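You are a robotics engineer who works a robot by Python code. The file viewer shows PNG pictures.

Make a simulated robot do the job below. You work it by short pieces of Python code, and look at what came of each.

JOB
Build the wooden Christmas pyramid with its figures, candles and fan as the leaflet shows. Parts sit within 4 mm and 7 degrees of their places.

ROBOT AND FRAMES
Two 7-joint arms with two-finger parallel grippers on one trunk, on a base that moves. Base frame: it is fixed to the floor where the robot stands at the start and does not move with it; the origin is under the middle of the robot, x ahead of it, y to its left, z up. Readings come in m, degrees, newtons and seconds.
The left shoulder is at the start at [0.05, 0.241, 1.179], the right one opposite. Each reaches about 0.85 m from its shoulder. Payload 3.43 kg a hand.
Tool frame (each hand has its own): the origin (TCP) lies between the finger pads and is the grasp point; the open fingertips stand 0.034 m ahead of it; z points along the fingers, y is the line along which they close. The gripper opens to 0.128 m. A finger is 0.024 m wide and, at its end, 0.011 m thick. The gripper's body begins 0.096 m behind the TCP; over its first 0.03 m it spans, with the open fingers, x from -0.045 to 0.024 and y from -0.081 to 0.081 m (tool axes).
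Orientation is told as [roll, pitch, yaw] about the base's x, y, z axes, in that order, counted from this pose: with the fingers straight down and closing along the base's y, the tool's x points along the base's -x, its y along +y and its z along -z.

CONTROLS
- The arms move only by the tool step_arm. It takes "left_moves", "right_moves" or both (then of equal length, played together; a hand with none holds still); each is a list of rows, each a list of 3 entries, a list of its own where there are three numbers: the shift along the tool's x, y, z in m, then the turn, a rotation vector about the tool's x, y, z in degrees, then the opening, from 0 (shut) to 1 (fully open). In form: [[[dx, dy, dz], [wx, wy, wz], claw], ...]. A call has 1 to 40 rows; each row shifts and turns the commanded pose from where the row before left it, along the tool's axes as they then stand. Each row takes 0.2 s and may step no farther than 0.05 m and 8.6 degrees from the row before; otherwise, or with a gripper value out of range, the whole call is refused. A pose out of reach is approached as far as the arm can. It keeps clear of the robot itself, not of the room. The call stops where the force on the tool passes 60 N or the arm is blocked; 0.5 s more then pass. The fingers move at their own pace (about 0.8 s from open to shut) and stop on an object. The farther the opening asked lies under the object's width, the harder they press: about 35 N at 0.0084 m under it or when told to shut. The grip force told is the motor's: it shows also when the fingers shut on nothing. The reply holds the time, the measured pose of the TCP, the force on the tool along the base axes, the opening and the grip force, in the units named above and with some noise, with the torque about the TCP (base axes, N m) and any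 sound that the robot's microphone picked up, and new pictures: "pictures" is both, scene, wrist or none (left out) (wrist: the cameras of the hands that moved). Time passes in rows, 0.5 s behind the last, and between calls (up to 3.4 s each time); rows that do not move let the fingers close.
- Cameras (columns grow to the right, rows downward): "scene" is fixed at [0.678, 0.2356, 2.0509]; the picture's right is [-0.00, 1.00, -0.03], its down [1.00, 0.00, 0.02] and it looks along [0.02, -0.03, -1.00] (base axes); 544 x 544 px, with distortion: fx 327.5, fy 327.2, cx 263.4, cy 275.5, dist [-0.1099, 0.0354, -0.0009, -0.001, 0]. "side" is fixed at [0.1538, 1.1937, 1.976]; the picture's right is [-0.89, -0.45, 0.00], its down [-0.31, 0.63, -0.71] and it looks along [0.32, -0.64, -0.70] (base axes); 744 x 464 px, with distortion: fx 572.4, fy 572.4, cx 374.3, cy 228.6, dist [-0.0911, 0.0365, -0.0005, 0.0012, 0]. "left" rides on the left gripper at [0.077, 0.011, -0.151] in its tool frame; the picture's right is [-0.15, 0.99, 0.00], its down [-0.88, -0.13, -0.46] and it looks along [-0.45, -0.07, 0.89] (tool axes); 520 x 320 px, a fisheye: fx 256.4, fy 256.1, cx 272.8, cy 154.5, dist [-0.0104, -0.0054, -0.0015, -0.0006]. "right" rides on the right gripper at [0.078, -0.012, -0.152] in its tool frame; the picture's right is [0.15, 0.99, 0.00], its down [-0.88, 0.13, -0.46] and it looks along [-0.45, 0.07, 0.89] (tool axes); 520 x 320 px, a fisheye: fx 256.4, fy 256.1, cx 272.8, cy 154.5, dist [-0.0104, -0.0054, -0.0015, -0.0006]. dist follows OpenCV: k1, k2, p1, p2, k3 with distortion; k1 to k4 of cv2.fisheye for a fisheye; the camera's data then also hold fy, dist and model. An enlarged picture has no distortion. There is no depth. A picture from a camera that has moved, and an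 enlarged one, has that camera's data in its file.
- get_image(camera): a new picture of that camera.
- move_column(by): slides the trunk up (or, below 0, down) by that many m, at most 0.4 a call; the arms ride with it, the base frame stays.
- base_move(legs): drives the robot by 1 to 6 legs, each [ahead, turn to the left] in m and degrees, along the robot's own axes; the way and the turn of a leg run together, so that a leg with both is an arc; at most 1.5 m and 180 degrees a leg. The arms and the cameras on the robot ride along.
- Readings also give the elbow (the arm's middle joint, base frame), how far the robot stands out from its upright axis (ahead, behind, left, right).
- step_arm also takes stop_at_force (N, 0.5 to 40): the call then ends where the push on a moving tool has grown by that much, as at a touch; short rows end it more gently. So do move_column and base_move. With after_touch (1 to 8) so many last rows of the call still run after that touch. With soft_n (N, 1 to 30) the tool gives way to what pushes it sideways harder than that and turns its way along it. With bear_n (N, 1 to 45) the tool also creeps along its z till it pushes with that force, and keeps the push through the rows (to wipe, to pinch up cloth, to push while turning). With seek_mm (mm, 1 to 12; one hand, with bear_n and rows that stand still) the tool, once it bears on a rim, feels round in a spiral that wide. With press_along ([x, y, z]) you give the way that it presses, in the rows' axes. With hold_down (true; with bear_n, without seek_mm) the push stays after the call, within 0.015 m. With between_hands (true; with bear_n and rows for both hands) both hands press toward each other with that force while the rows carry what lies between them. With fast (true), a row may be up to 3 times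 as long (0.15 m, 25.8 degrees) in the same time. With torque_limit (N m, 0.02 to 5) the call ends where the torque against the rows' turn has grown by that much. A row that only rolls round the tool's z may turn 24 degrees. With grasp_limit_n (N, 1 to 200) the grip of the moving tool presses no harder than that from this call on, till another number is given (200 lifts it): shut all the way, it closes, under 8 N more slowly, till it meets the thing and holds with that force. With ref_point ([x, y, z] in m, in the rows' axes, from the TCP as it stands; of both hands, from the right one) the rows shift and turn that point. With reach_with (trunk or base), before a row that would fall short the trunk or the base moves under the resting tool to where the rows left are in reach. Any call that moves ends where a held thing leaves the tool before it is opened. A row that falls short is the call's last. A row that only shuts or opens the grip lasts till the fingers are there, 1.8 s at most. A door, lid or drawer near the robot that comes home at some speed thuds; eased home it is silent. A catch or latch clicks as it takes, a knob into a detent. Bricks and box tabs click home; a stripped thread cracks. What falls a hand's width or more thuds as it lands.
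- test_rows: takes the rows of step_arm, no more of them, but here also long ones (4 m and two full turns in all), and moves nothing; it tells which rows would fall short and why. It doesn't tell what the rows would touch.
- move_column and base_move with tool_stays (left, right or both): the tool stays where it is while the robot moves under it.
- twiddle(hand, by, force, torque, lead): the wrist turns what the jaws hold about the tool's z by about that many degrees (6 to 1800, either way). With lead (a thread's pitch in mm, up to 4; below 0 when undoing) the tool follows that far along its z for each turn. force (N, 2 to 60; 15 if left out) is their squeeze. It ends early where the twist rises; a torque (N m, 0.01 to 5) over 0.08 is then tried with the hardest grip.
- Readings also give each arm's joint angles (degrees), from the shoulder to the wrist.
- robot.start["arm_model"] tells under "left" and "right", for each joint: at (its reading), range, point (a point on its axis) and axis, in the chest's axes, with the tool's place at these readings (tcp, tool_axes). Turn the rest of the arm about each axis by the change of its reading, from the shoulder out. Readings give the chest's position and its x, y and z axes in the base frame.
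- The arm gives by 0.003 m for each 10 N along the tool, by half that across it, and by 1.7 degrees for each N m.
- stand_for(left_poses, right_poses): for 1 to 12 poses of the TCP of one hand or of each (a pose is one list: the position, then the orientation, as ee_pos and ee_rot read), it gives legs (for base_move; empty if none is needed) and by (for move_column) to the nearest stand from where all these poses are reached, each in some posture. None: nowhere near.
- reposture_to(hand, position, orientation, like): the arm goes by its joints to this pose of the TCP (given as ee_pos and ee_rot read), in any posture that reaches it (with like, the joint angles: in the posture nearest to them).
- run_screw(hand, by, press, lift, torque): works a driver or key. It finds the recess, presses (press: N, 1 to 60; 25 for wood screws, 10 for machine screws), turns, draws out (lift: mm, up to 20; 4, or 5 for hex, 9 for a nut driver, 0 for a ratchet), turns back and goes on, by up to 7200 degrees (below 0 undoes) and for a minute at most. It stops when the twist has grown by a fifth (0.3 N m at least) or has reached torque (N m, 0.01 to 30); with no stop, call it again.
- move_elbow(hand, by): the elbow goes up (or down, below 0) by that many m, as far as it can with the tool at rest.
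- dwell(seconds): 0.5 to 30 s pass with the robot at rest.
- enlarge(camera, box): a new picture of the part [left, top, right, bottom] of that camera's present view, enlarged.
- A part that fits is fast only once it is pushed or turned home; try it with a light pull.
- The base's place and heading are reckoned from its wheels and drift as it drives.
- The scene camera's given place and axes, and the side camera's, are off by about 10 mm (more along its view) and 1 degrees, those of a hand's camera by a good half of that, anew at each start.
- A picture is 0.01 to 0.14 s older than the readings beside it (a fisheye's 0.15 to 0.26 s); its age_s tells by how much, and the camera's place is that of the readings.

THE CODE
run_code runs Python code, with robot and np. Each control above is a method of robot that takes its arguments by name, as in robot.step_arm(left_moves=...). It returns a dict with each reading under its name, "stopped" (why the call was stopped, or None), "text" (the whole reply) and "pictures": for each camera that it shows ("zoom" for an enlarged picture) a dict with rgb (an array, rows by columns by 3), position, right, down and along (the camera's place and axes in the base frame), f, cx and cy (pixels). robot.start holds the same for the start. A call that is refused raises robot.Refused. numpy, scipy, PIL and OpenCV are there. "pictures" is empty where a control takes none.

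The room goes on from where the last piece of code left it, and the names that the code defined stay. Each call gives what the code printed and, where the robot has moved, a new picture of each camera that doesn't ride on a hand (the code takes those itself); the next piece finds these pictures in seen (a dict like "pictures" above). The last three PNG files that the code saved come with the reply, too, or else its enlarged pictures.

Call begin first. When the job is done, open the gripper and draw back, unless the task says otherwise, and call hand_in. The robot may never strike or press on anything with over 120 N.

Request:
begin()

```text
The code runs in /workdir/runs/start0.
t: 0.0
left_ee_pos: [0.4032, 0.1771, 1.2304]
left_ee_rot: [0.0, 0.0, 0.0]
left_wrist_force: [0.1, -0.5, -0.5]
left_wrist_torque: [0.03, 0.01, 0.0]
left_opening: 0.128
left_finger_force: 0.1
left_joint angles: [124.7, 36.0, -83.5, 90.0, -59.4, 115.2, -117.4]
left_elbow: [0.2632, 0.4099, 1.3321]
right_ee_pos: [0.298, -0.0684, 1.1488]
right_ee_rot: [0.0, 0.0, 0.0]
right_wrist_force: [0.9, 0.2, 0.2]
right_wrist_torque: [-0.04, 0.0, 0.0]
right_opening: 0.128
right_finger_force: 0.1
right_joint angles: [101.7, 20.7, -59.9, 114.4, -63.7, 115.2, -77.4]
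right_elbow: [0.3365, -0.3375, 1.2473]
trunk travel left (down, up): [-0.35, 0.051]
robot x, y, heading: [-0.0027, -0.0, -0.1]
stands out: [0.449, 0.28, 0.473, 0.4]
chest position: [0.0012, 0.0003, 1.1782]
chest axes: [[1.0, 0.0, 0.0], [0.0, 1.0, 0.0], [0.0, 0.0, 1.0]]
at 0 s; pictures: scene, side
```

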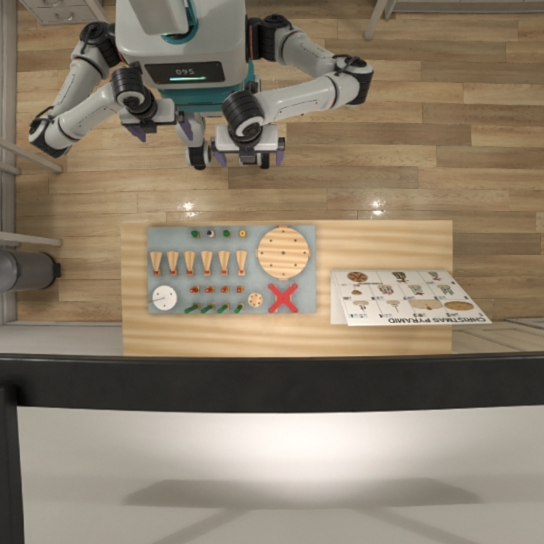

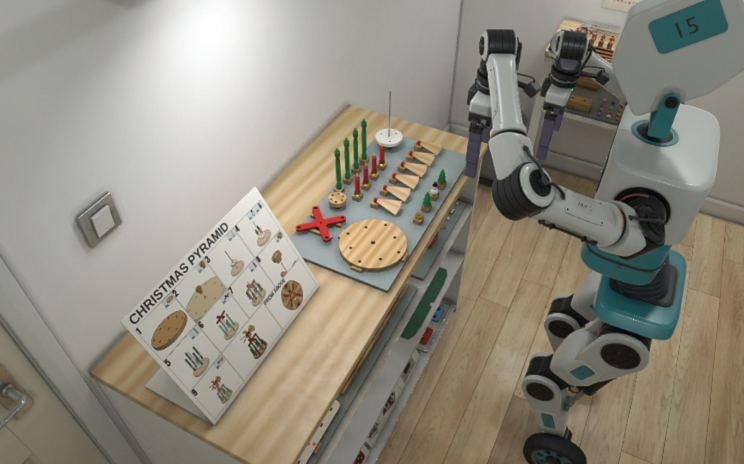

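```python
from PIL import Image
import cv2
def save(p,name):
    Image.fromarray(p['rgb'] if isinstance(p,dict) else p).save(name)
r=robot.enlarge(camera='side',box=[110,175,330,430]); save(r['pictures']['zoom'],'a.png'); print(r['text']); print(r['pictures']['zoom']['rgb'].shape)
r=robot.enlarge(camera='side',box=[280,80,480,300]); save(r['pictures']['zoom'],'b.png')
r=robot.enlarge(camera='scene',box=[140,190,325,340]); save(r['pictures']['zoom'],'c.png')
print(robot.start.keys()); print(robot.start['arm_model'])
```

```text
1.76 times; it has an f, cx and cy of its own
(462, 744, 3)
dict_keys(['stopped', 'text', 't', 'left_ee_pos', 'left_ee_rot', 'left_wrist_force', 'left_wrist_torque', 'left_opening', 'left_finger_force', 'left_joint angles', 'left_elbow', 'right_ee_pos', 'right_ee_rot', 'right_wrist_force', 'right_wrist_torque', 'right_opening', 'right_finger_force', 'right_joint angles', 'right_elbow', 'trunk travel left (down, up)', 'robot x, y, heading', 'stands out', 'chest position', 'chest axes', 'pictures', 'arm_model'])
{'left': {'at': [124.7, 36.02, -83.55, 89.97, -59.44, 115.16, -117.42], 'range': [[-66.0, 170.0], [-23.0, 147.0], [-147.0, 147.0], [2.0, 144.0], [-164.0, 164.0], [-115.0, 115.0], [-172.0, 172.0]], 'point': [[0.05, 0.1768, 0.0], [0.05, 0.2412, 0.0], [0.1118, 0.2958, 0.0428], [0.2645, 0.4074, 0.1512], [0.3178, 0.342, 0.2013], [0.4028, 0.1781, 0.288], [0.4028, 0.1781, 0.233]], 'axis': [[0.0, -1.0, 0.0], [-0.5693, 0.0, 0.8222], [-0.665, -0.588, -0.4604], [0.62, -0.0909, -0.7793], [-0.4168, 0.8034, -0.4253], [0.8876, 0.4606, 0.0], [-0.0001, 0.0001, 1.0]], 'slides': [False, False, False, False, False, False, False], 'tcp': [0.4028, 0.1781, 0.052], 'tool_axes': [[-1.0, -0.0001, -0.0001], [-0.0001, 1.0, -0.0001], [0.0001, -0.0001, -1.0]]}, 'right':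 {'at': [101.69, 20.73, -59.91, 114.41, -63.7, 115.16, -77.37], 'range': [[-66.0, 170.0], [-23.0, 147.0], [-147.0, 147.0], [2.0, 144.0], [-164.0, 164.0], [-115.0, 115.0], [-172.0, 172.0]], 'point': [[0.05, -0.1767, 0.0], [0.05, -0.2411, 0.0], [0.1352, -0.2741, 0.0176], [0.3379, -0.3347, 0.0698], [0.3372, -0.2496, 0.1186], [0.2968, -0.0695, 0.2054], [0.2968, -0.0695, 0.1504]], 'axis': [[0.0, -1.0, 0.0], [0.2026, 0.0, -0.9793], [0.9159, -0.3539, 0.1895], [-0.3491, -0.4689, 0.8114], [-0.198, 0.8832, 0.4252], [-0.9758, -0.2187, -0.0001], [0.0001, 0.0, -1.0]], 'slides': [False, False, False, False, False, False, False], 'tcp': [0.2968, -0.0695, -0.0306], 'tool_axes': [[-1.0, -0.0001, -0.0001], [-0.0001, 1.0, 0.0], [0.0001, 0.0, -1.0]]}}
at 0 s; pictures: a.png, b.png, c.png
```

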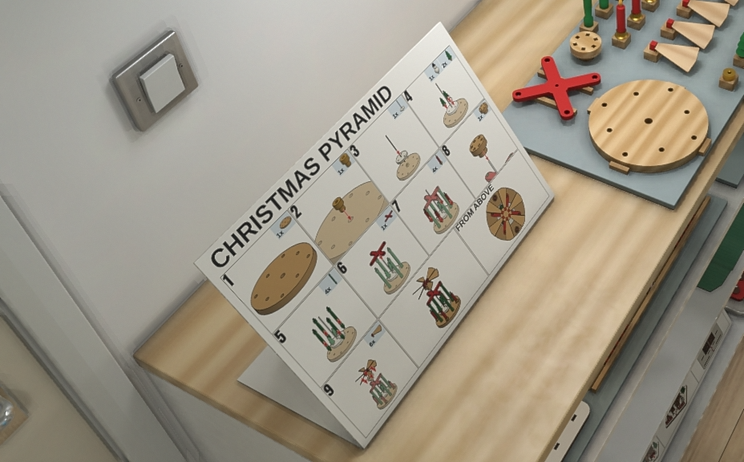

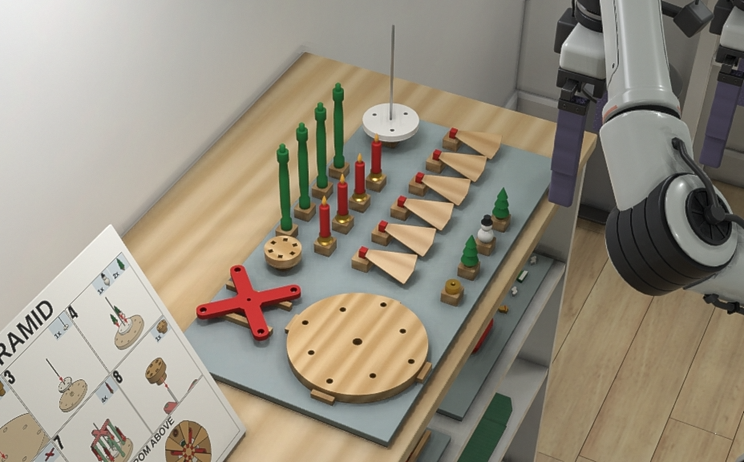

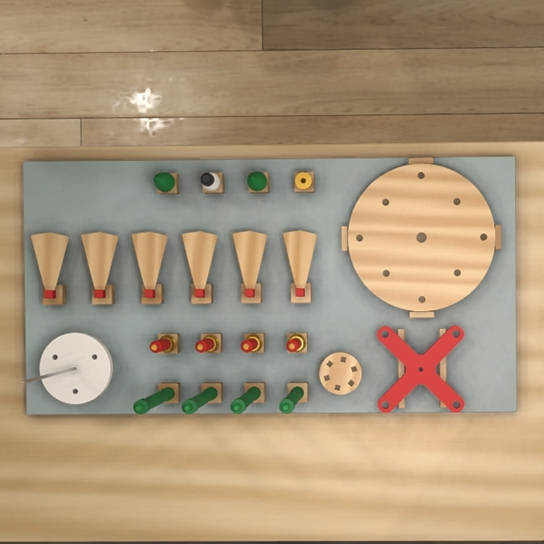

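```python
def zoom(cam,box,name=None,rot=0):
    r=robot.enlarge(camera=cam,box=box); p=r['pictures']['zoom']
    if name:
        im=Image.fromarray(p['rgb'])
        if rot: im=im.rotate(rot,expand=True,resample=Image.BICUBIC)
        im.save(name)
    return p
p=zoom('scene',[325,250,415,340],'a.png',180)
p=zoom('scene',[405,250,495,340],'b.png',180)
print({k:v for k,v in p.items() if k!='rgb'})
print({k:v for k,v in robot.start['pictures']['scene'].items() if k!='rgb'})
```

```text
{'position': array([0.678 , 0.2356, 2.0509]), 'right': array([-0.0041,  0.9997, -0.026 ]), 'down': array([0.9997, 0.0047, 0.0243]), 'along': array([ 0.0244, -0.0259, -0.9994]), 'f': 1769.4, 'cx': -782.1, 'cy': 159.0, 'age_s': 0.114}
{'position': array([0.678 , 0.2356, 2.0509]), 'right': array([-0.0041,  0.9997, -0.026 ]), 'down': array([0.9997, 0.0047, 0.0243]), 'along': array([ 0.0244, -0.0259, -0.9994]), 'f': 327.5, 'cx': 263.4, 'cy': 275.5, 'fy': 327.2, 'dist': array([-0.1099,  0.0354, -0.0009, -0.001 ,  0.    ]), 'model': 'radial', 'age_s': 0.114}
at 0 s; pictures: a.png, b.png
```

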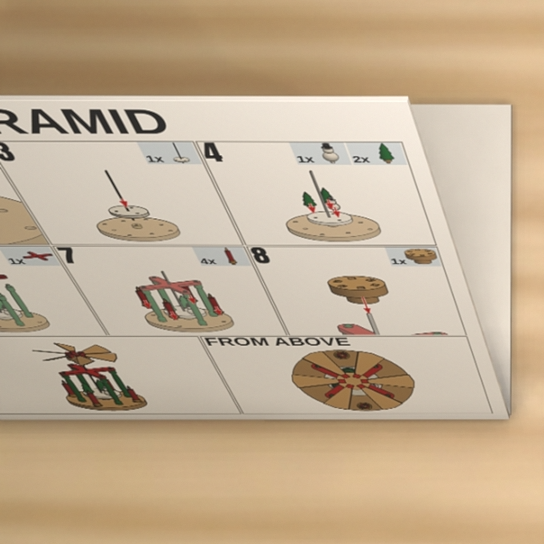

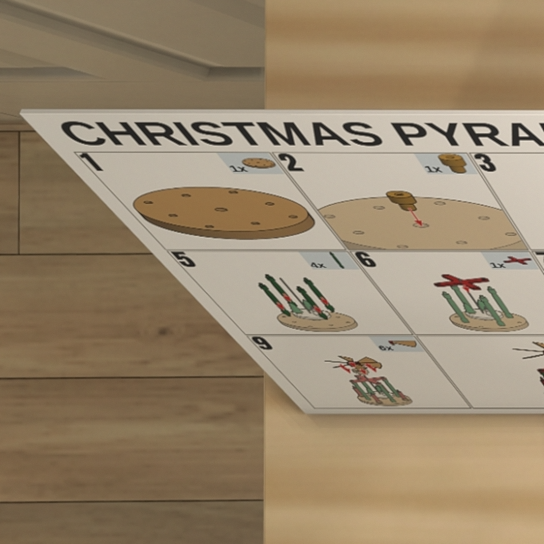

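```python
from scipy.spatial.transform import Rotation as Rot
def ray(p,u,v):
    u=float(u);v=float(v)
    f=p['f'];fy=p.get('fy',f)
    K=np.array([[f,0,p['cx']],[0,fy,p['cy']],[0,0,1.]])
    if 'dist' in p and p['dist'] is not None:
        d=np.array(p['dist'],float)
        if len(d)==4: xy=cv2.fisheye.undistortPoints(np.array([[[u,v]]]),K,d)[0,0]
        else: xy=cv2.undistortPointsIter(np.array([[[u,v]]]),K,d,None,None,(3,100,1e-9))[0,0]
    else: xy=np.array([(u-p['cx'])/f,(v-p['cy'])/fy])
    d=xy[0]*np.array(p['right'])+xy[1]*np.array(p['down'])+np.array(p['along'])
    return np.array(p['position'],float),d/np.linalg.norm(d)
def proj(p,X):
    X=np.atleast_2d(np.array(X,float))-np.array(p['position'])
    C=np.stack([X@np.array(p['right']),X@np.array(p['down']),X@np.array(p['along'])],1)
    f=p['f'];fy=p.get('fy',f)
    K=np.array([[f,0,p['cx']],[0,fy,p['cy']],[0,0,1.]])
    if 'dist' in p and p['dist'] is not None:
        d=np.array(p['dist'],float)
        if len(d)==4: return cv2.fisheye.projectPoints(C.reshape(-1,1,3),np.zeros(3),np.zeros(3),K,d)[0].reshape(-1,2)
        return cv2.projectPoints(C,np.zeros(3),np.zeros(3),K,d)[0].reshape(-1,2)
    return np.stack([C[:,0]/C[:,2]*f+p['cx'],C[:,1]/C[:,2]*fy+p['cy']],1)
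def onz(p,u,v,z):
    o,d=ray(p,u,v); return o+d*(z-o[2])/d[2]
def tri(rays):
    A=np.zeros((3,3));b=np.zeros(3)
    for o,d in rays:
        M=np.eye(3)-np.outer(d,d);A+=M;b+=M@o
    X=np.linalg.solve(A,b)
    return X,[float(np.linalg.norm((np.eye(3)-np.outer(d,d))@(X-o))) for o,d in rays]
S=robot.start['pictures']
for a,b in [((282,252),(372.5,241)),((283.5,299),(320,222)),((255,299),(337,197)),((148,226),(467,154)),((316,224),(388,290)),((243,233),(419,217))]:
    print(tri([ray(S['scene'],*a),ray(S['side'],*b)]))
zs1=zoom('side',[290,170,410,280],'a.png')
zs2=zoom('side',[330,85,430,185],'b.png')
zs3=zoom('side',[370,135,460,230],'c.png')
```

```text
(array([0.62358049, 0.2701978 , 0.91246321]), [0.00030587911354283833, 0.0003058791135428851])
(array([0.78338671, 0.27433285, 0.91571909]), [0.004217088627095418, 0.004217088627095408])
(array([0.78405616, 0.1765139 , 0.92733639]), [0.002879532545381422, 0.0028795325453812876])
(array([ 0.53334283, -0.20611158,  0.90366468]), [0.002866919228856217, 0.0028669192288559016])
(array([0.52272899, 0.3892535 , 0.89772412]), [0.0015539662615824336, 0.0015539662615824952])
(array([0.55504408, 0.13283049, 0.91077644]), [0.0032232976619164418, 0.0032232976619161846])
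at 0 s; pictures: a.png, b.png, c.png
```

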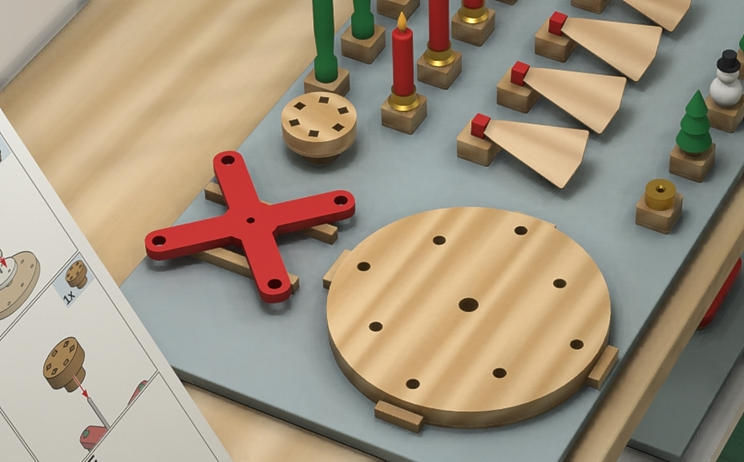

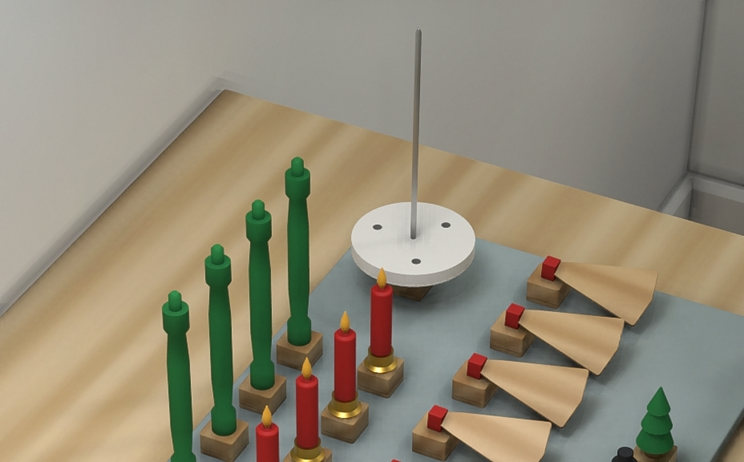

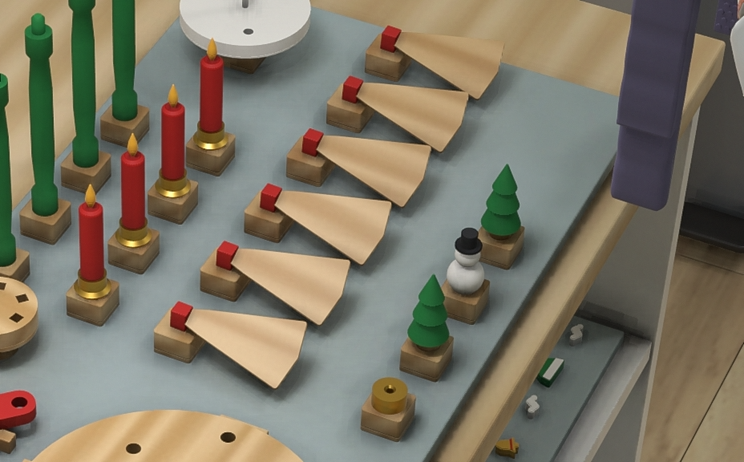

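```python
zoom('side',[430,250,744,464],'a.png')
zoom('scene',[100,40,300,240],'b.png')
poses=[[0.81,-0.15,1.12,0,0,0],[0.81,-0.15,1.05,0,0,0],[0.82,-0.03,1.02,0,0,0],[0.624,0.35,0.98,0,0,0],[0.624,0.27,1.18,0,0,0],[0.555,0.133,0.94,0,0,0],[0.78,0.27,0.94,0,0,0],[0.69,-0.17,0.94,0,0,0]]
print(robot.stand_for(right_poses=poses)['text'])
for px in [(121,223),(452,220),(123,355)]:
    print(onz(S['scene'],*px,0.89))
```

```text
legs: [[0.15, 0.0], [0.0, 60.0]]
by: 0.0
[ 0.5170262  -0.31539353  0.89      ]
[0.50256803 0.8874895  0.89      ]
[ 1.00389905 -0.31319626  0.89      ]
at 0 s; pictures: scene, side, a.png, b.png
```

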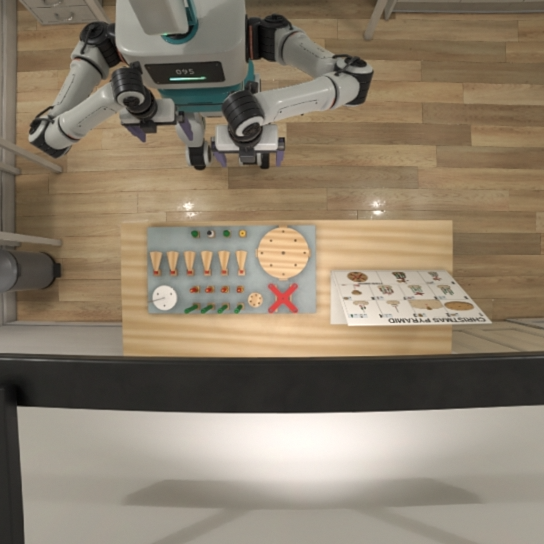

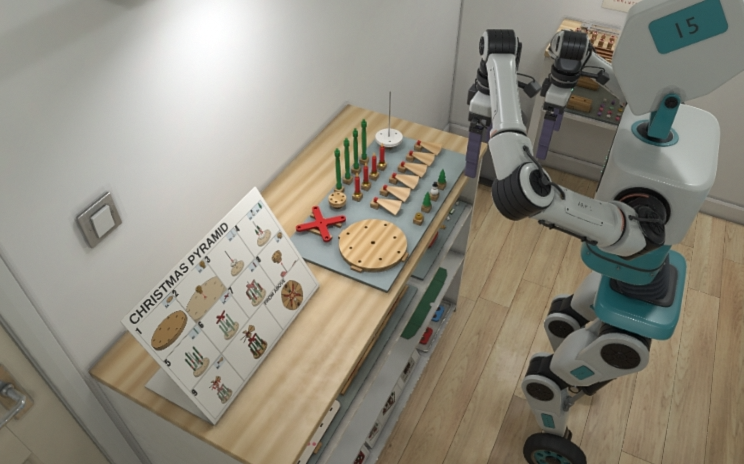

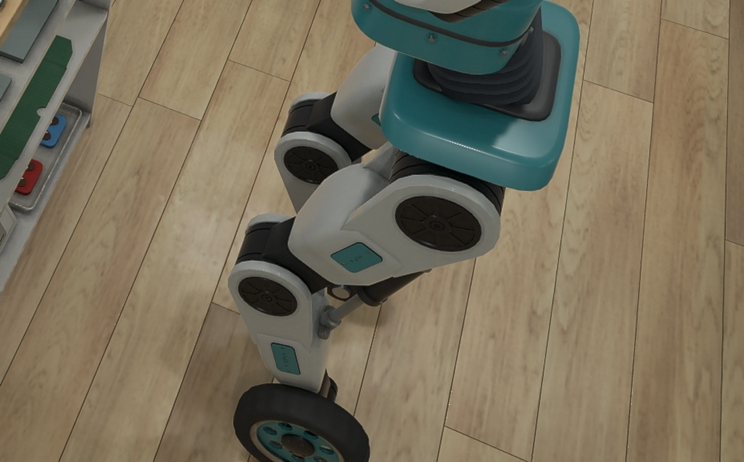

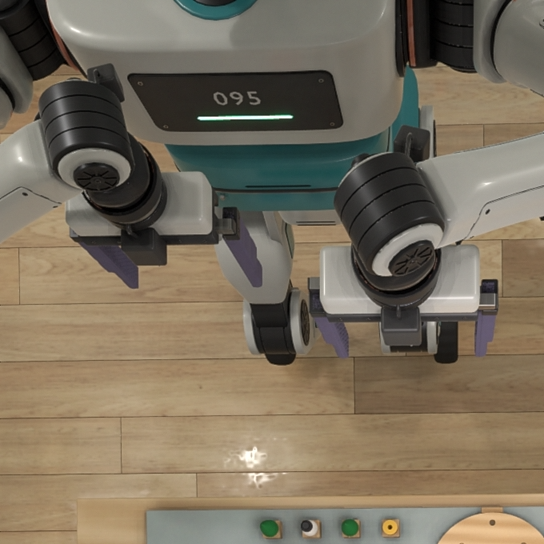

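```python
r=robot.base_move(legs=[[0,90],[0.27,0],[0,-90],[0.23,0]]); print(r['text'])
```

```text
t: 11.2
left_ee_pos: [0.628, 0.4597, 1.2311]
left_ee_rot: [0.0, 0.0, 0.9]
left_wrist_force: [0.2, -0.4, -0.6]
left_wrist_torque: [0.02, -0.02, -0.02]
left_opening: 0.128
left_finger_force: 0.0
left_joint angles: [124.6, 36.1, -83.4, 90.0, -59.5, 115.3, -117.4]
left_elbow: [0.4824, 0.6881, 1.3303]
right_ee_pos: [0.5271, 0.2085, 1.1477]
right_ee_rot: [0.1, 0.0, 1.1]
right_wrist_force: [-0.9, -0.2, -0.1]
right_wrist_torque: [0.01, 0.01, -0.01]
right_opening: 0.128
right_finger_force: 0.1
right_joint angles: [101.7, 20.8, -59.9, 114.5, -63.6, 115.2, -77.3]
right_elbow: [0.5759, -0.0587, 1.2467]
trunk travel left (down, up): [-0.35, 0.051]
robot x, y, heading: [0.229, 0.2725, 1.1]
stands out: [0.449, 0.28, 0.473, 0.401]
chest position: [0.2298, 0.2729, 1.1785]
chest axes: [[0.9998, 0.02, -0.0004], [-0.02, 0.9998, -0.0001], [0.0004, 0.0001, 1.0]]
at 11 s; pictures: scene, side
```

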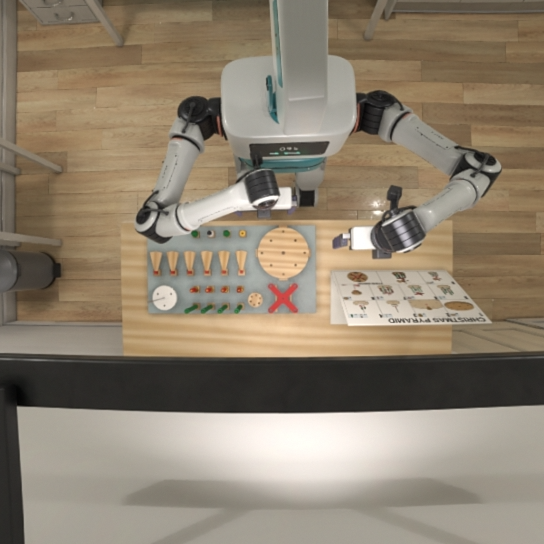

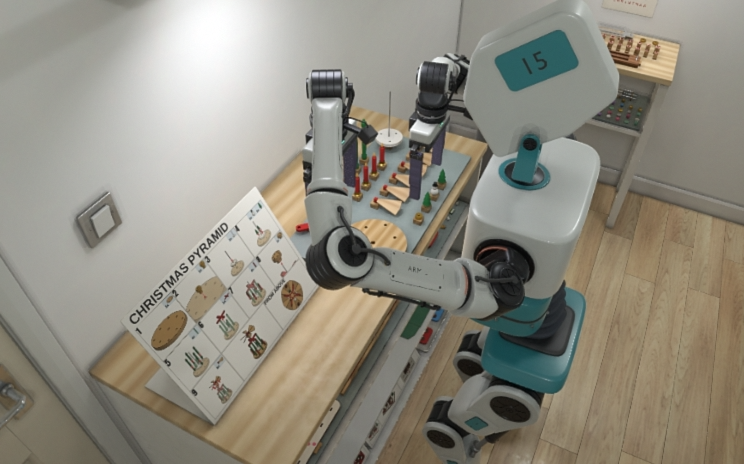

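```python
R0=np.diag([-1.,1,-1])
def Rm(rpy): return Rot.from_euler('xyz',rpy,degrees=True).as_matrix()@R0
def rpy(R): return Rot.from_matrix(R@R0.T).as_euler('xyz',degrees=True)
np.set_printoptions(precision=4,suppress=True,linewidth=150)
for i in range(6):
    r=robot.dwell(seconds=0.5)
    print(r['t'],r['right_ee_pos'],r['right_ee_rot'],r['left_ee_pos'],r['robot x, y, heading'],r['chest position'],r['right_wrist_force'])
r=robot.get_image(camera='left'); save(r['pictures']['left'],'a.png'); print(r['text']); print(r.keys()); print({k:v for k,v in r['pictures']['left'].items() if k!='rgb'})
r=robot.get_image(camera='right'); save(r['pictures']['right'],'b.png'); print({k:v for k,v in r['pictures']['right'].items() if k!='rgb'})
```

```text
11.8 [0.5273, 0.2085, 1.1479] [0.1, 0.0, 1.1] [0.6282, 0.4597, 1.2313] [0.2277, 0.2738, 1.1] [0.23, 0.2728, 1.1785] [0.5, 0.5, 0.0]
12.3 [0.5274, 0.2085, 1.1479] [0.1, 0.0, 1.1] [0.6282, 0.4597, 1.2313] [0.2277, 0.2738, 1.1] [0.23, 0.2728, 1.1786] [-0.3, 0.7, 0.5]
12.8 [0.5274, 0.2085, 1.1479] [0.1, 0.0, 1.1] [0.6282, 0.4597, 1.2313] [0.2277, 0.2738, 1.1] [0.23, 0.2728, 1.1785] [1.2, -0.7, 0.7]
13.3 [0.5274, 0.2085, 1.1479] [0.1, 0.0, 1.1] [0.6282, 0.4597, 1.2313] [0.2277, 0.2738, 1.1] [0.23, 0.2728, 1.1785] [0.0, 0.1, -0.9]
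13.8 [0.5274, 0.2085, 1.1479] [0.1, 0.0, 1.1] [0.6282, 0.4597, 1.2313] [0.2277, 0.2738, 1.1] [0.23, 0.2728, 1.1786] [0.3, 0.3, 0.4]
14.3 [0.5274, 0.2085, 1.1479] [0.1, 0.0, 1.1] [0.6282, 0.4597, 1.2313] [0.2277, 0.2738, 1.1] [0.23, 0.2728, 1.1786] [-1.1, 0.6, -0.6]
taken
dict_keys(['stopped', 'text', 'taken', 'pictures'])
{'position': array([0.5518, 0.4677, 1.3806]), 'right': array([ 0.1261,  0.9921, -0.0004]), 'down': array([ 0.8827, -0.1121,  0.4564]), 'along': array([ 0.4527, -0.0579, -0.8898]), 'f': 256.4, 'cx': 272.8, 'cy': 154.5, 'fy': 256.1, 'dist': array([-0.0104, -0.0054, -0.0015, -0.0006]), 'model': 'fisheye', 'age_s': 0.215}
{'position': array([0.4504, 0.1968, 1.3003]), 'right': array([-0.1649,  0.9863,  0.0001]), 'down': array([0.8775, 0.1467, 0.4567]), 'along': array([ 0.4505,  0.0754, -0.8896]), 'f': 256.4, 'cx': 272.8, 'cy': 154.5, 'fy': 256.1, 'dist': array([-0.0104, -0.0054, -0.0015, -0.0006]), 'model': 'fisheye', 'age_s': 0.213}
at 14 s; pictures: scene, side, a.png, b.png
```

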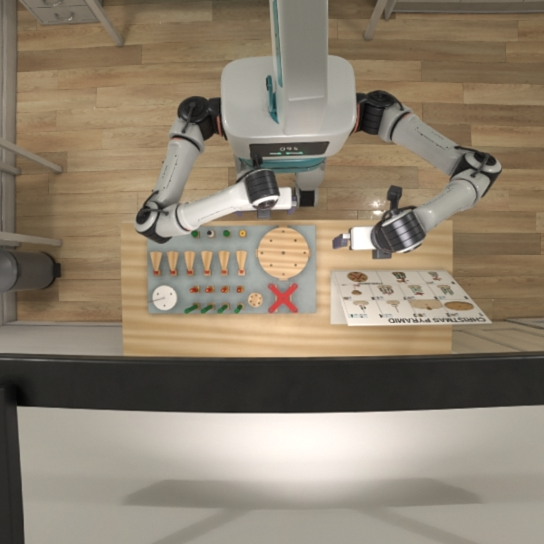

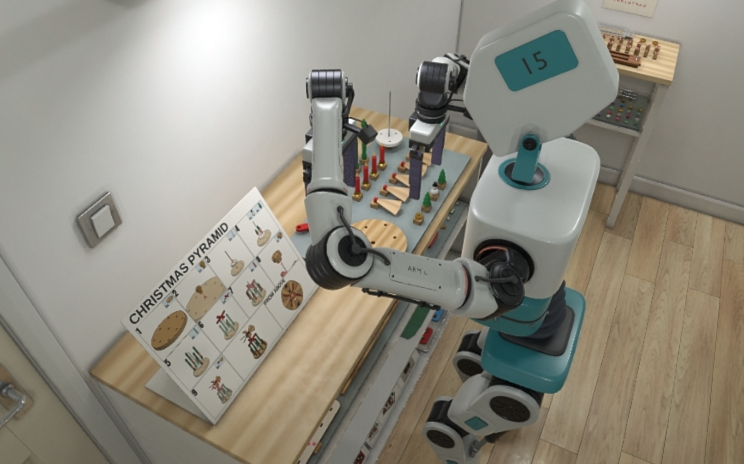

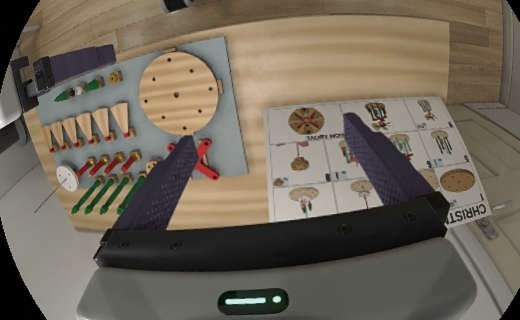

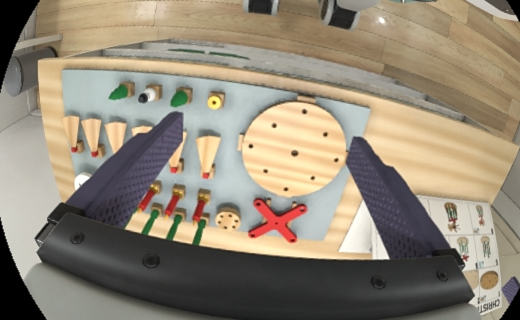

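```python
ST={}
def upd(r):
    if 'right_ee_pos' in r: ST.update({k:v for k,v in r.items() if k not in('pictures',)})
    return r
upd(robot.dwell(seconds=0.5))
OP={'left':1.0,'right':1.0}
def pose(h): return np.array(ST[h+'_ee_pos'],float),Rm(ST[h+'_ee_rot'])
def mkrows(p0,Ra,p1,Rb,op,step=0.03,ang=7.0,nmin=1):
    rv=Rot.from_matrix(Ra.T@Rb).as_rotvec()
    n=max(nmin,int(np.ceil(np.linalg.norm(p1-p0)/step)),int(np.ceil(np.degrees(np.linalg.norm(rv))/ang)))
    rows=[];Rc=Ra.copy();dR=Rot.from_rotvec(rv/n).as_matrix()
    for i in range(n):
        rows.append([(Rc.T@((p1-p0)/n)).tolist(),np.degrees(rv/n).tolist(),float(op)]);Rc=Rc@dR
    return rows
def path(h,wps,op=None,step=0.03,ang=7.0):
    p,R=pose(h);rows=[]
    op=OP[h] if op is None else op
    for w in wps:
        p1=np.array(w[0],float);R1=R if w[1] is None else (Rm(w[1]) if np.shape(w[1])==(3,) else np.array(w[1]))
        rows+=mkrows(p,R,p1,R1,op,step,ang);p,R=p1,R1
    return rows,p,R
def brief(h):
    return f"{h} p={ST[h+'_ee_pos']} r={ST[h+'_ee_rot']} F={ST[h+'_wrist_force']} op={ST[h+'_opening']} g={ST[h+'_finger_force']} q={ST[h+'_joint angles']} chest={ST['chest position']}"
def run(h,rows,**kw):
    r=None
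    for i in range(0,len(rows),40):
        r=upd(robot.step_arm(**{h+'_moves':rows[i:i+40]},**kw))
        OP[h]=rows[i:i+40][-1][2]
        extra=[l for l in r['text'].split('\n') if not l.startswith(('t:','left_','right_','trunk travel','robot x','stands out','chest '))]
        if extra: print('   >>',' | '.join(extra))
        if r['stopped']: print('STOPPED',r['stopped']);break
    return r
def test(h,wps,**k):
    rows,_,_=path(h,wps,**k)
    return robot.test_rows(**{h+'_moves':rows[:40]})['text']
def go(h,pos,ori=None,op=None,step=0.03,ang=7.0,via=(),fix=0,quiet=False,**kw):
    rows,p1,R1=path(h,list(via)+[(pos,ori)],op,step,ang)
    r=run(h,rows,**kw)
    for i in range(fix):
        if r['stopped']: break
        p,R=pose(h)
        if np.linalg.norm(p-p1)<0.00025 and np.degrees(Rot.from_matrix(R.T@R1).magnitude())<0.2: break
        r=run(h,mkrows(p,R,p1,R1,OP[h])+[[[0,0,0],[0,0,0],OP[h]]],**kw)
    if not quiet: print(brief(h))
    return r
def img(c,name=None):
    p=robot.get_image(camera=c)['pictures'][c]
    if name: save(p,name)
    return p
print(tri([ray(S['scene'],349,325),ray(S['side'],256,186)]),tri([ray(S['scene'],491,323),ray(S['side'],122,320)]),tri([ray(S['scene'],331,270),ray(S['side'],320,286)]))
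print(test('left',[((0.72,0.62,1.22),(0,-35,0))]))
```

```text
(array([0.8306, 0.4463, 1.1551]), [0.0054916993768675025, 0.005491699376867658]) (array([0.8308, 0.8597, 1.1546]), [0.002185458199863548, 0.0021854581998633884]) (array([0.6835, 0.4447, 0.8856]), [0.0026382216461480388, 0.002638221646147949])
every row is in reach
at 15 s; pictures: scene, side
```

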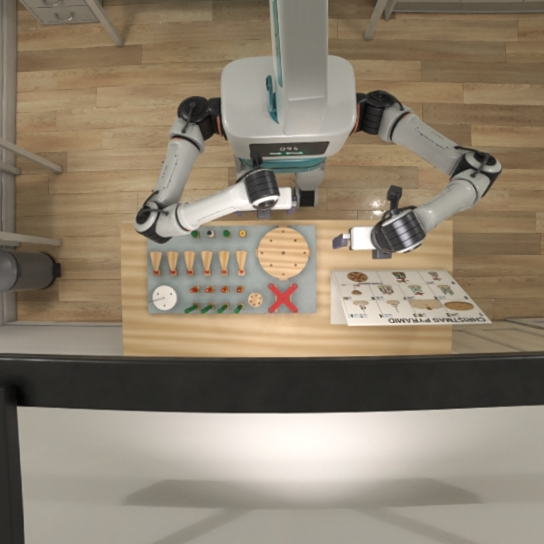

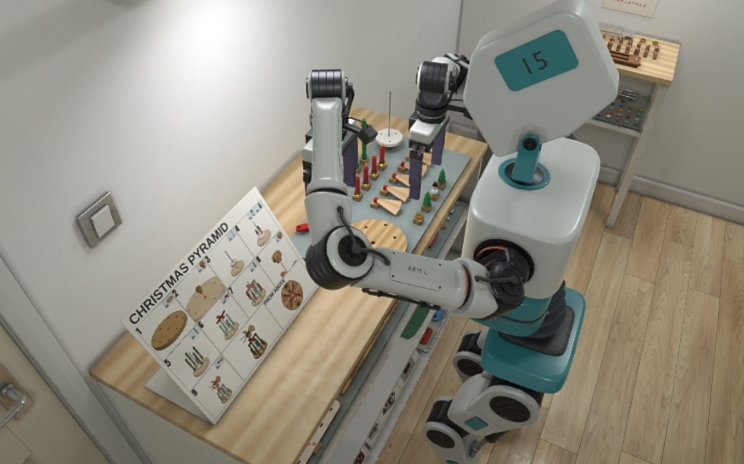

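```python
print(test('left',[((0.69,0.60,1.20),(0,-25,0)),((0.70,0.62,1.13),(0,-40,0))]))
go('left',(0.70,0.62,1.13),(0,-40,0),via=[((0.69,0.60,1.20),(0,-25,0))])
p=img('left','a.png')
```

```text
every row is in reach
   >> left joints allow a turn about the tool's z of: [30.0, -300.0]
left p=[0.6979, 0.6201, 1.1286] r=[0.1, -39.8, 0.1] F=[-0.7, -0.4, -0.7] op=0.128 g=0.0 q=[123.8, 78.4, -99.0, 124.3, -99.2, 78.0, -134.0] chest=[0.23, 0.2728, 1.1781]
at 17 s; pictures: scene, side, a.png
```

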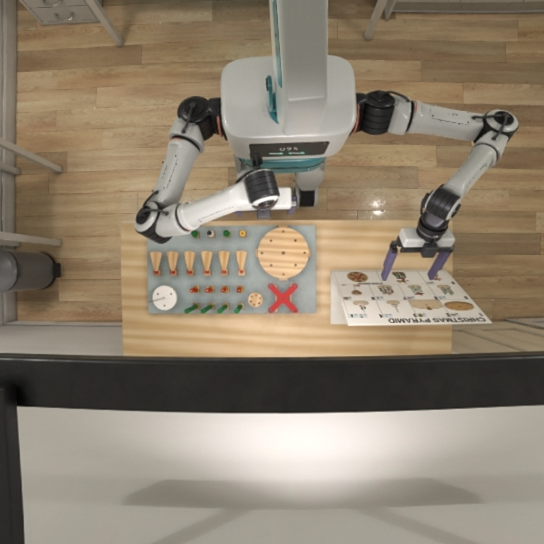

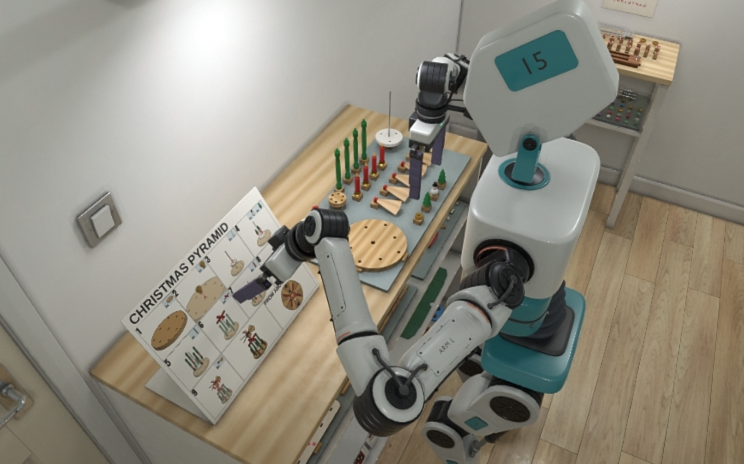

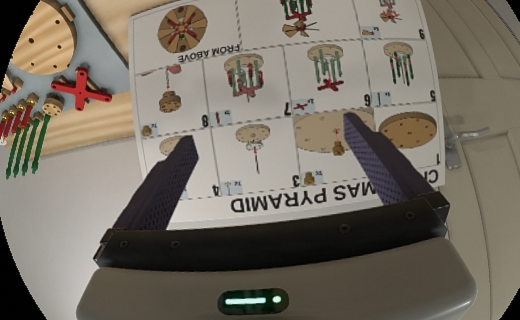

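```python
def tile(ps,name,rot=180,cols=2):
    ims=[np.array(Image.fromarray(p['rgb']).rotate(rot)) if isinstance(p,dict) else p for p in ps]
    h=max(i.shape[0] for i in ims);w=max(i.shape[1] for i in ims)
    rows=(len(ims)+cols-1)//cols
    out=np.zeros((h*rows,w*cols,3),np.uint8)
    for k,i in enumerate(ims): out[(k//cols)*h:(k//cols)*h+i.shape[0],(k%cols)*w:(k%cols)*w+i.shape[1]]=i
    Image.fromarray(out).save(name)
def zc(cam,u,v,w=86):
    h=w*320/520
    return zoom(cam,[u-w/2,v-h/2,u+w/2,v+h/2])
ps=[zc('left',183,30),zc('left',172,92),zc('left',243,78),zc('left',255,148)]
tile(ps,'a.png')
ps=[zc('left',325,68),zc('left',398,62),zc('left',335,140,110),zc('left',405,135,110)]
tile(ps,'b.png')
print(ps[0]['rgb'].shape)
```

```text
(520, 520, 3)
at 17 s; pictures: a.png, b.png
```

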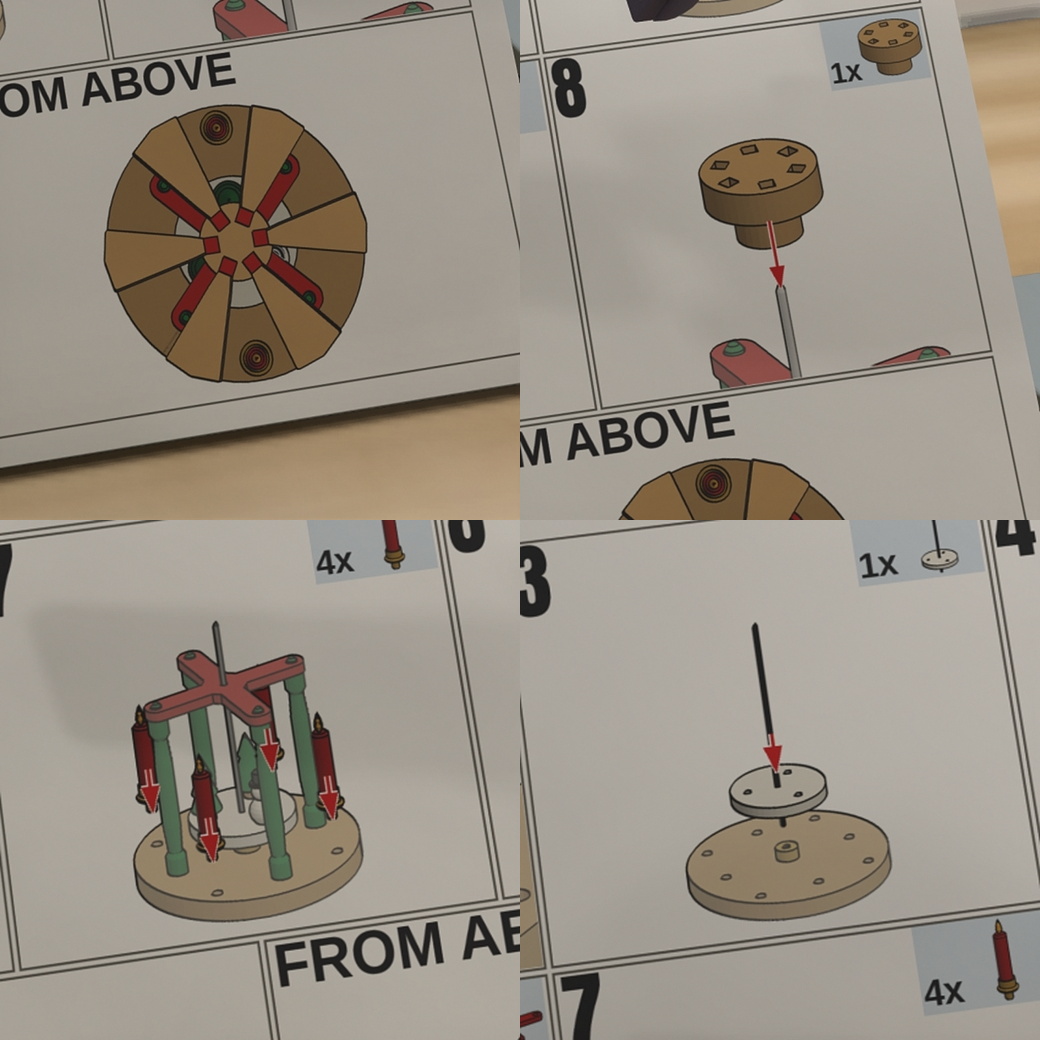

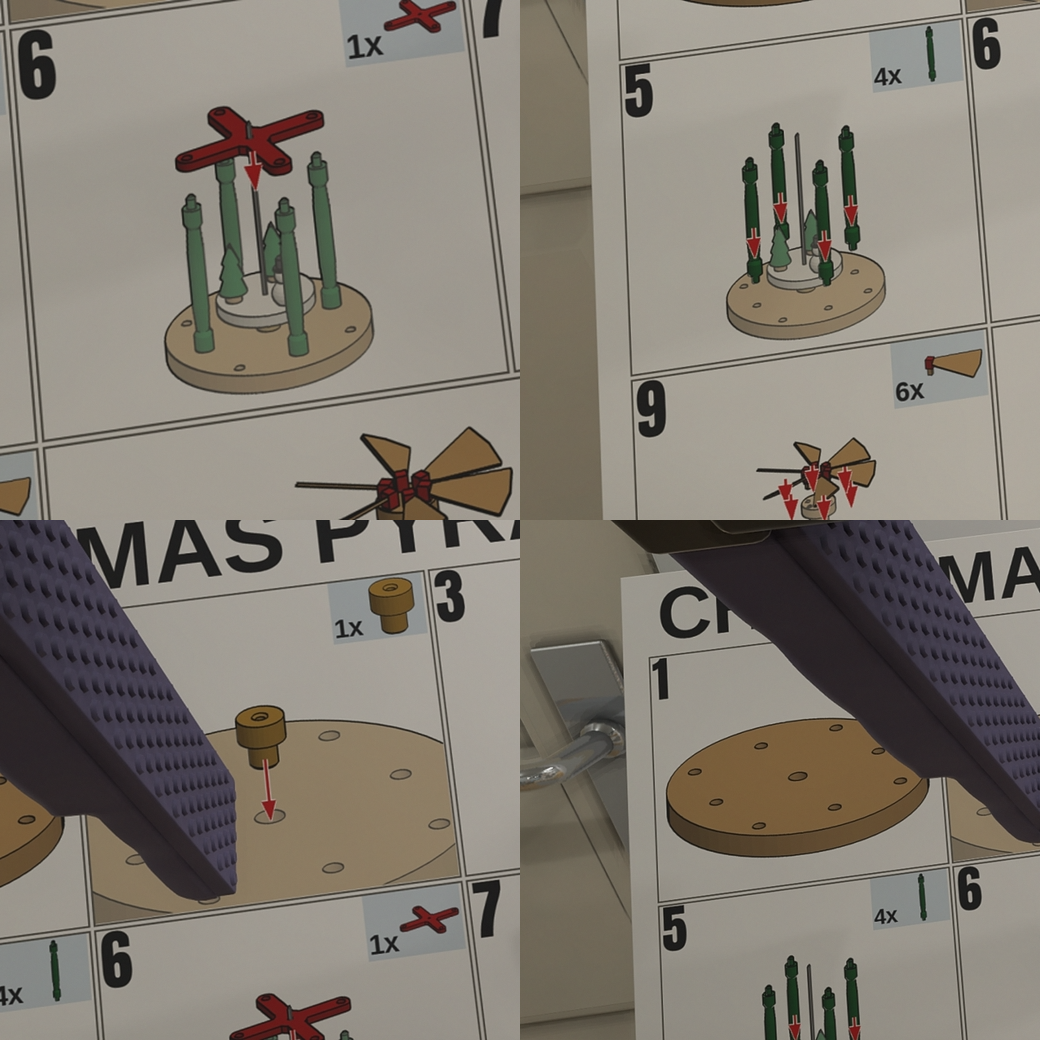

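```python
go('left',(0.70,0.53,1.13),(0,-40,0))
p=img('left')
uv=proj(p,[[0.795,0.505,1.085],[0.708,0.51,0.93]]);print(uv)
ps=[zc('left',*uv[0],80),zc('left',*uv[1],70)]
go('left',(0.67,0.70,1.06),(0,-35,0))
p=img('left')
uv=proj(p,[[0.712,0.70,0.935],[0.712,0.805,0.935]]);print(uv)
ps+=[zc('left',*uv[0],100),zc('left',*uv[1],100)]
tile(ps,'a.png')
```

```text
>> left joints allow a turn about the tool's z of: [50.0, -290.0]
left p=[0.7009, 0.53, 1.1304] r=[0.2, -40.3, 0.1] F=[-0.5, -0.7, 0.2] op=0.128 g=0.1 q=[124.0, 63.6, -99.1, 127.7, -101.1, 79.7, -115.5] chest=[0.2288, 0.2741, 1.1777]
[[256.3143 153.5187]
 [240.478    0.9159]]
Traceback (most recent call last):
  File "code10", line 5, in <module>
    ps=[zc('left',*uv[0],80),zc('left',*uv[1],70)]
                             ~~^^^^^^^^^^^^^^^^^^
  File "code9", line 11, in zc
    return zoom(cam,[u-w/2,v-h/2,u+w/2,v+h/2])
  File "code2", line 3, in zoom
    r=robot.enlarge(camera=cam,box=box); p=r['pictures']['zoom']
Refused: -20.62259003502222 is not a number from 0 to 320
at 18 s; pictures: scene, side, 042_zoom.png
```

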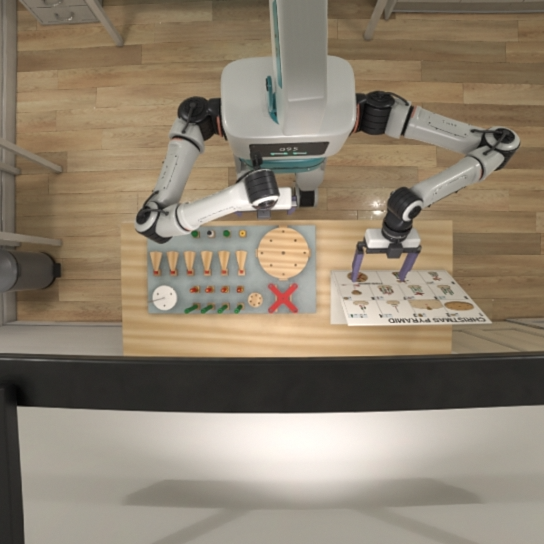

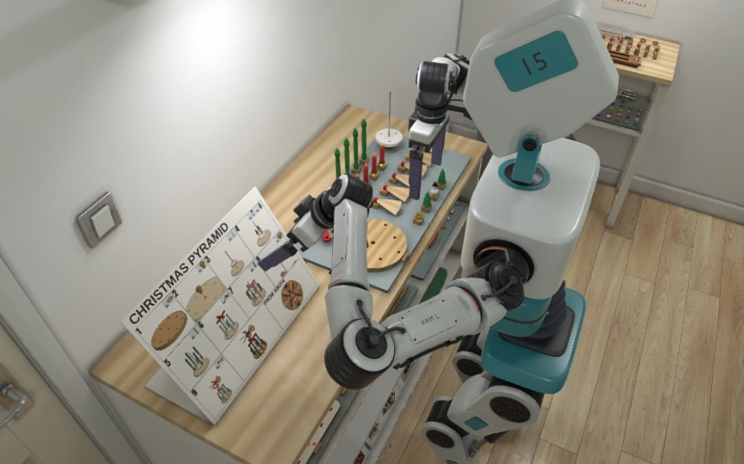

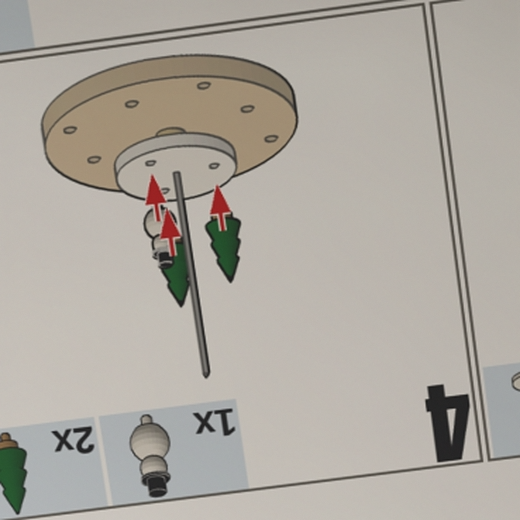

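```python
DIM={'left':(520,320),'right':(520,320),'scene':(544,544),'side':(744,464)}
def zc(cam,u,v,w=86):
    W,H=DIM[cam];h=min(w,H)
    u=float(np.clip(u,w/2,W-w/2));v=float(np.clip(v,h/2,H-h/2))
    return zoom(cam,[u-w/2,v-h/2,u+w/2,v+h/2])
go('left',(0.675,0.55,1.05),(0,-25,0))
p=img('left')
uv=proj(p,[[0.708,0.515,0.935]]);print(uv)
ps=[zc('left',*uv[0],110)]
go('left',(0.675,0.72,1.05),(0,-25,0))
p=img('left')
uv=proj(p,[[0.712,0.675,0.935],[0.712,0.805,0.935]]);print(uv)
ps+=[zc('left',*uv[0],100),zc('left',*uv[1],100),p]
tile(ps,'a.png')
```

```text
>> left joints allow a turn about the tool's z of: [50.0, -290.0]
left p=[0.6738, 0.5502, 1.0502] r=[-0.4, -24.9, -0.1] F=[-0.6, -0.5, 0.5] op=0.128 g=0.1 q=[116.6, 66.2, -102.0, 125.4, -95.0, 80.4, -121.6] chest=[0.2288, 0.274, 1.1778]
[[240.5806  94.7972]]
   >> left joints allow a turn about the tool's z of: [10.0, -320.0]
left p=[0.6772, 0.7217, 1.0509] r=[-0.2, -24.8, 0.2] F=[-0.1, -0.3, 0.2] op=0.128 g=0.1 q=[114.7, 86.6, -99.7, 111.4, -93.1, 80.6, -155.8] chest=[0.2284, 0.2729, 1.1814]
[[228.8945  95.0522]
 [347.4801  79.9009]]
at 21 s; pictures: scene, side, a.png
```

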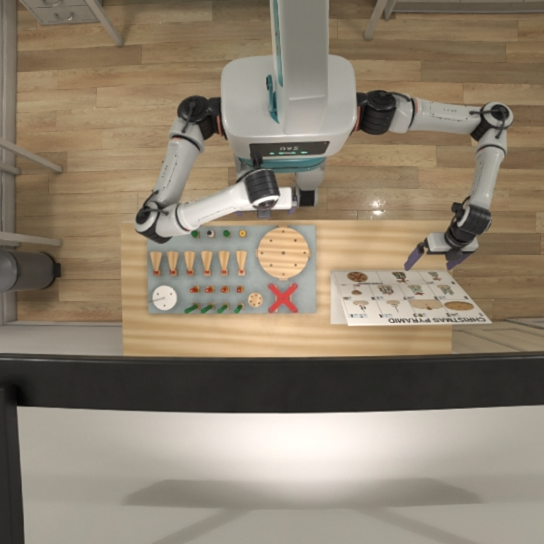

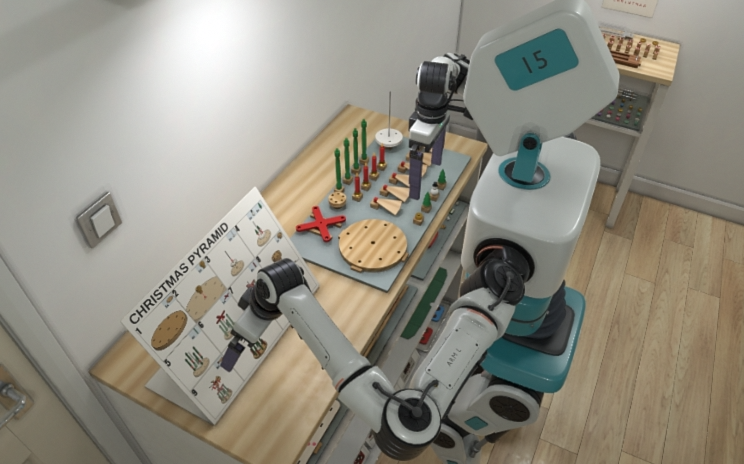

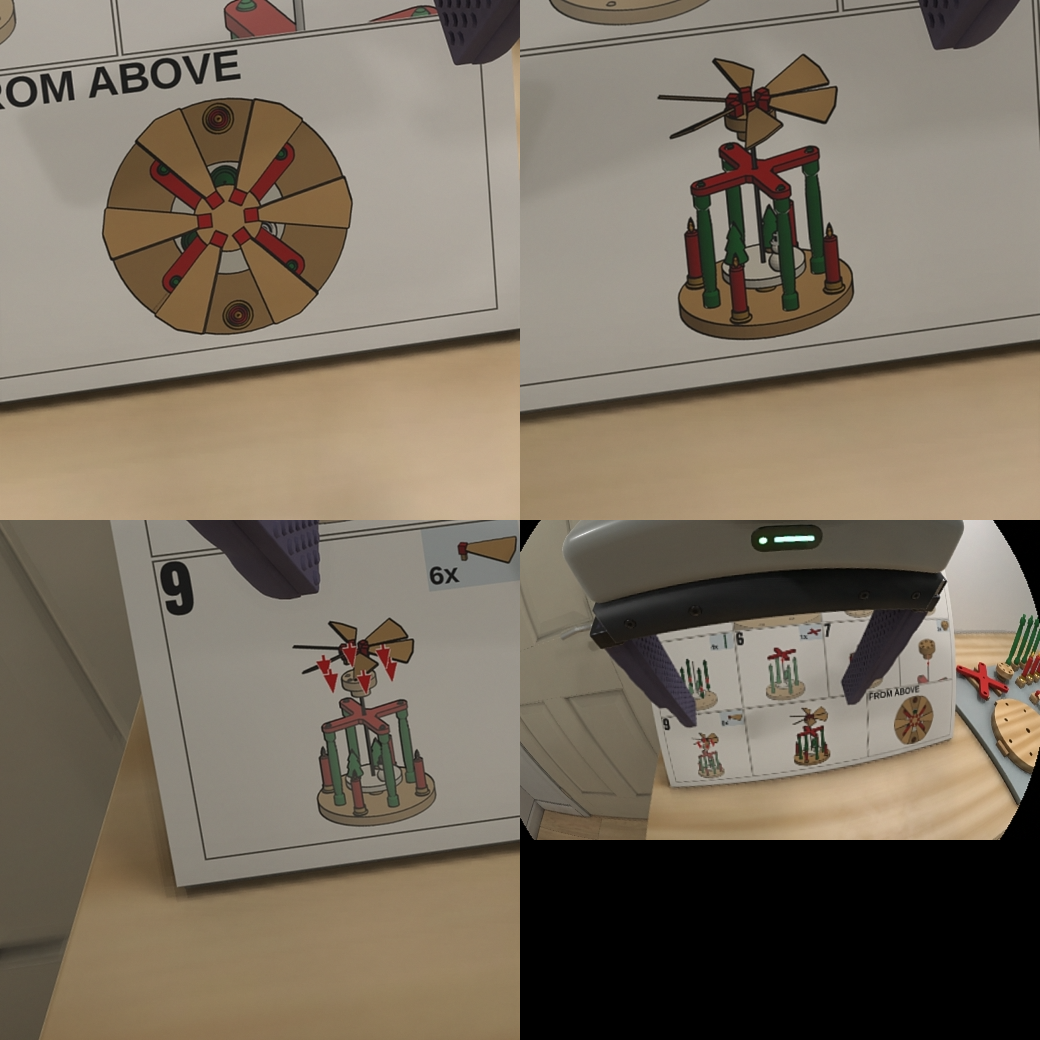

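```python
import time; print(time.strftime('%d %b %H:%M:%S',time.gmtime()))
go('left',(0.62,0.66,1.12),(0,-15,0))
go('right',(0.624,0.27,1.0),(0,0,0))
p=img('right','a.png')
uv=proj(p,[[0.624,0.27,0.912]])[0]
z=zc('right',*uv,230); save(z,'b.png'); print({k:v for k,v in z.items() if k!='rgb'})
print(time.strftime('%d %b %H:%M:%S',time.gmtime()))
```

```text
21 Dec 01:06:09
   >> left joints allow a turn about the tool's z of: [20.0, -310.0]
left p=[0.6193, 0.6575, 1.1187] r=[0.4, -15.3, -0.2] F=[-0.1, 0.5, 0.0] op=0.128 g=0.1 q=[127.8, 78.7, -97.9, 115.9, -79.8, 100.9, -143.4] chest=[0.2281, 0.2733, 1.1778]
   >> right joints allow a turn about the tool's z of: [270.0, -80.0]
right p=[0.6211, 0.2707, 0.9998] r=[-0.2, 0.4, 0.3] F=[-0.4, 0.7, 0.4] op=0.128 g=0.1 q=[97.2, 15.9, -87.7, 101.4, -82.1, 93.0, -93.2] chest=[0.2276, 0.2721, 1.1808]
{'position': array([0.5443, 0.2601, 1.1527]), 'right': array([-0.1494,  0.9887, -0.0018]), 'down': array([0.8819, 0.1341, 0.452 ]), 'along': array([ 0.4472,  0.0658, -0.892 ]), 'f': 462.3, 'cx': 264.3, 'cy': 355.1, 'age_s': 0.206}
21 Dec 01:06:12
at 24 s; pictures: scene, side, a.png, b.png
```

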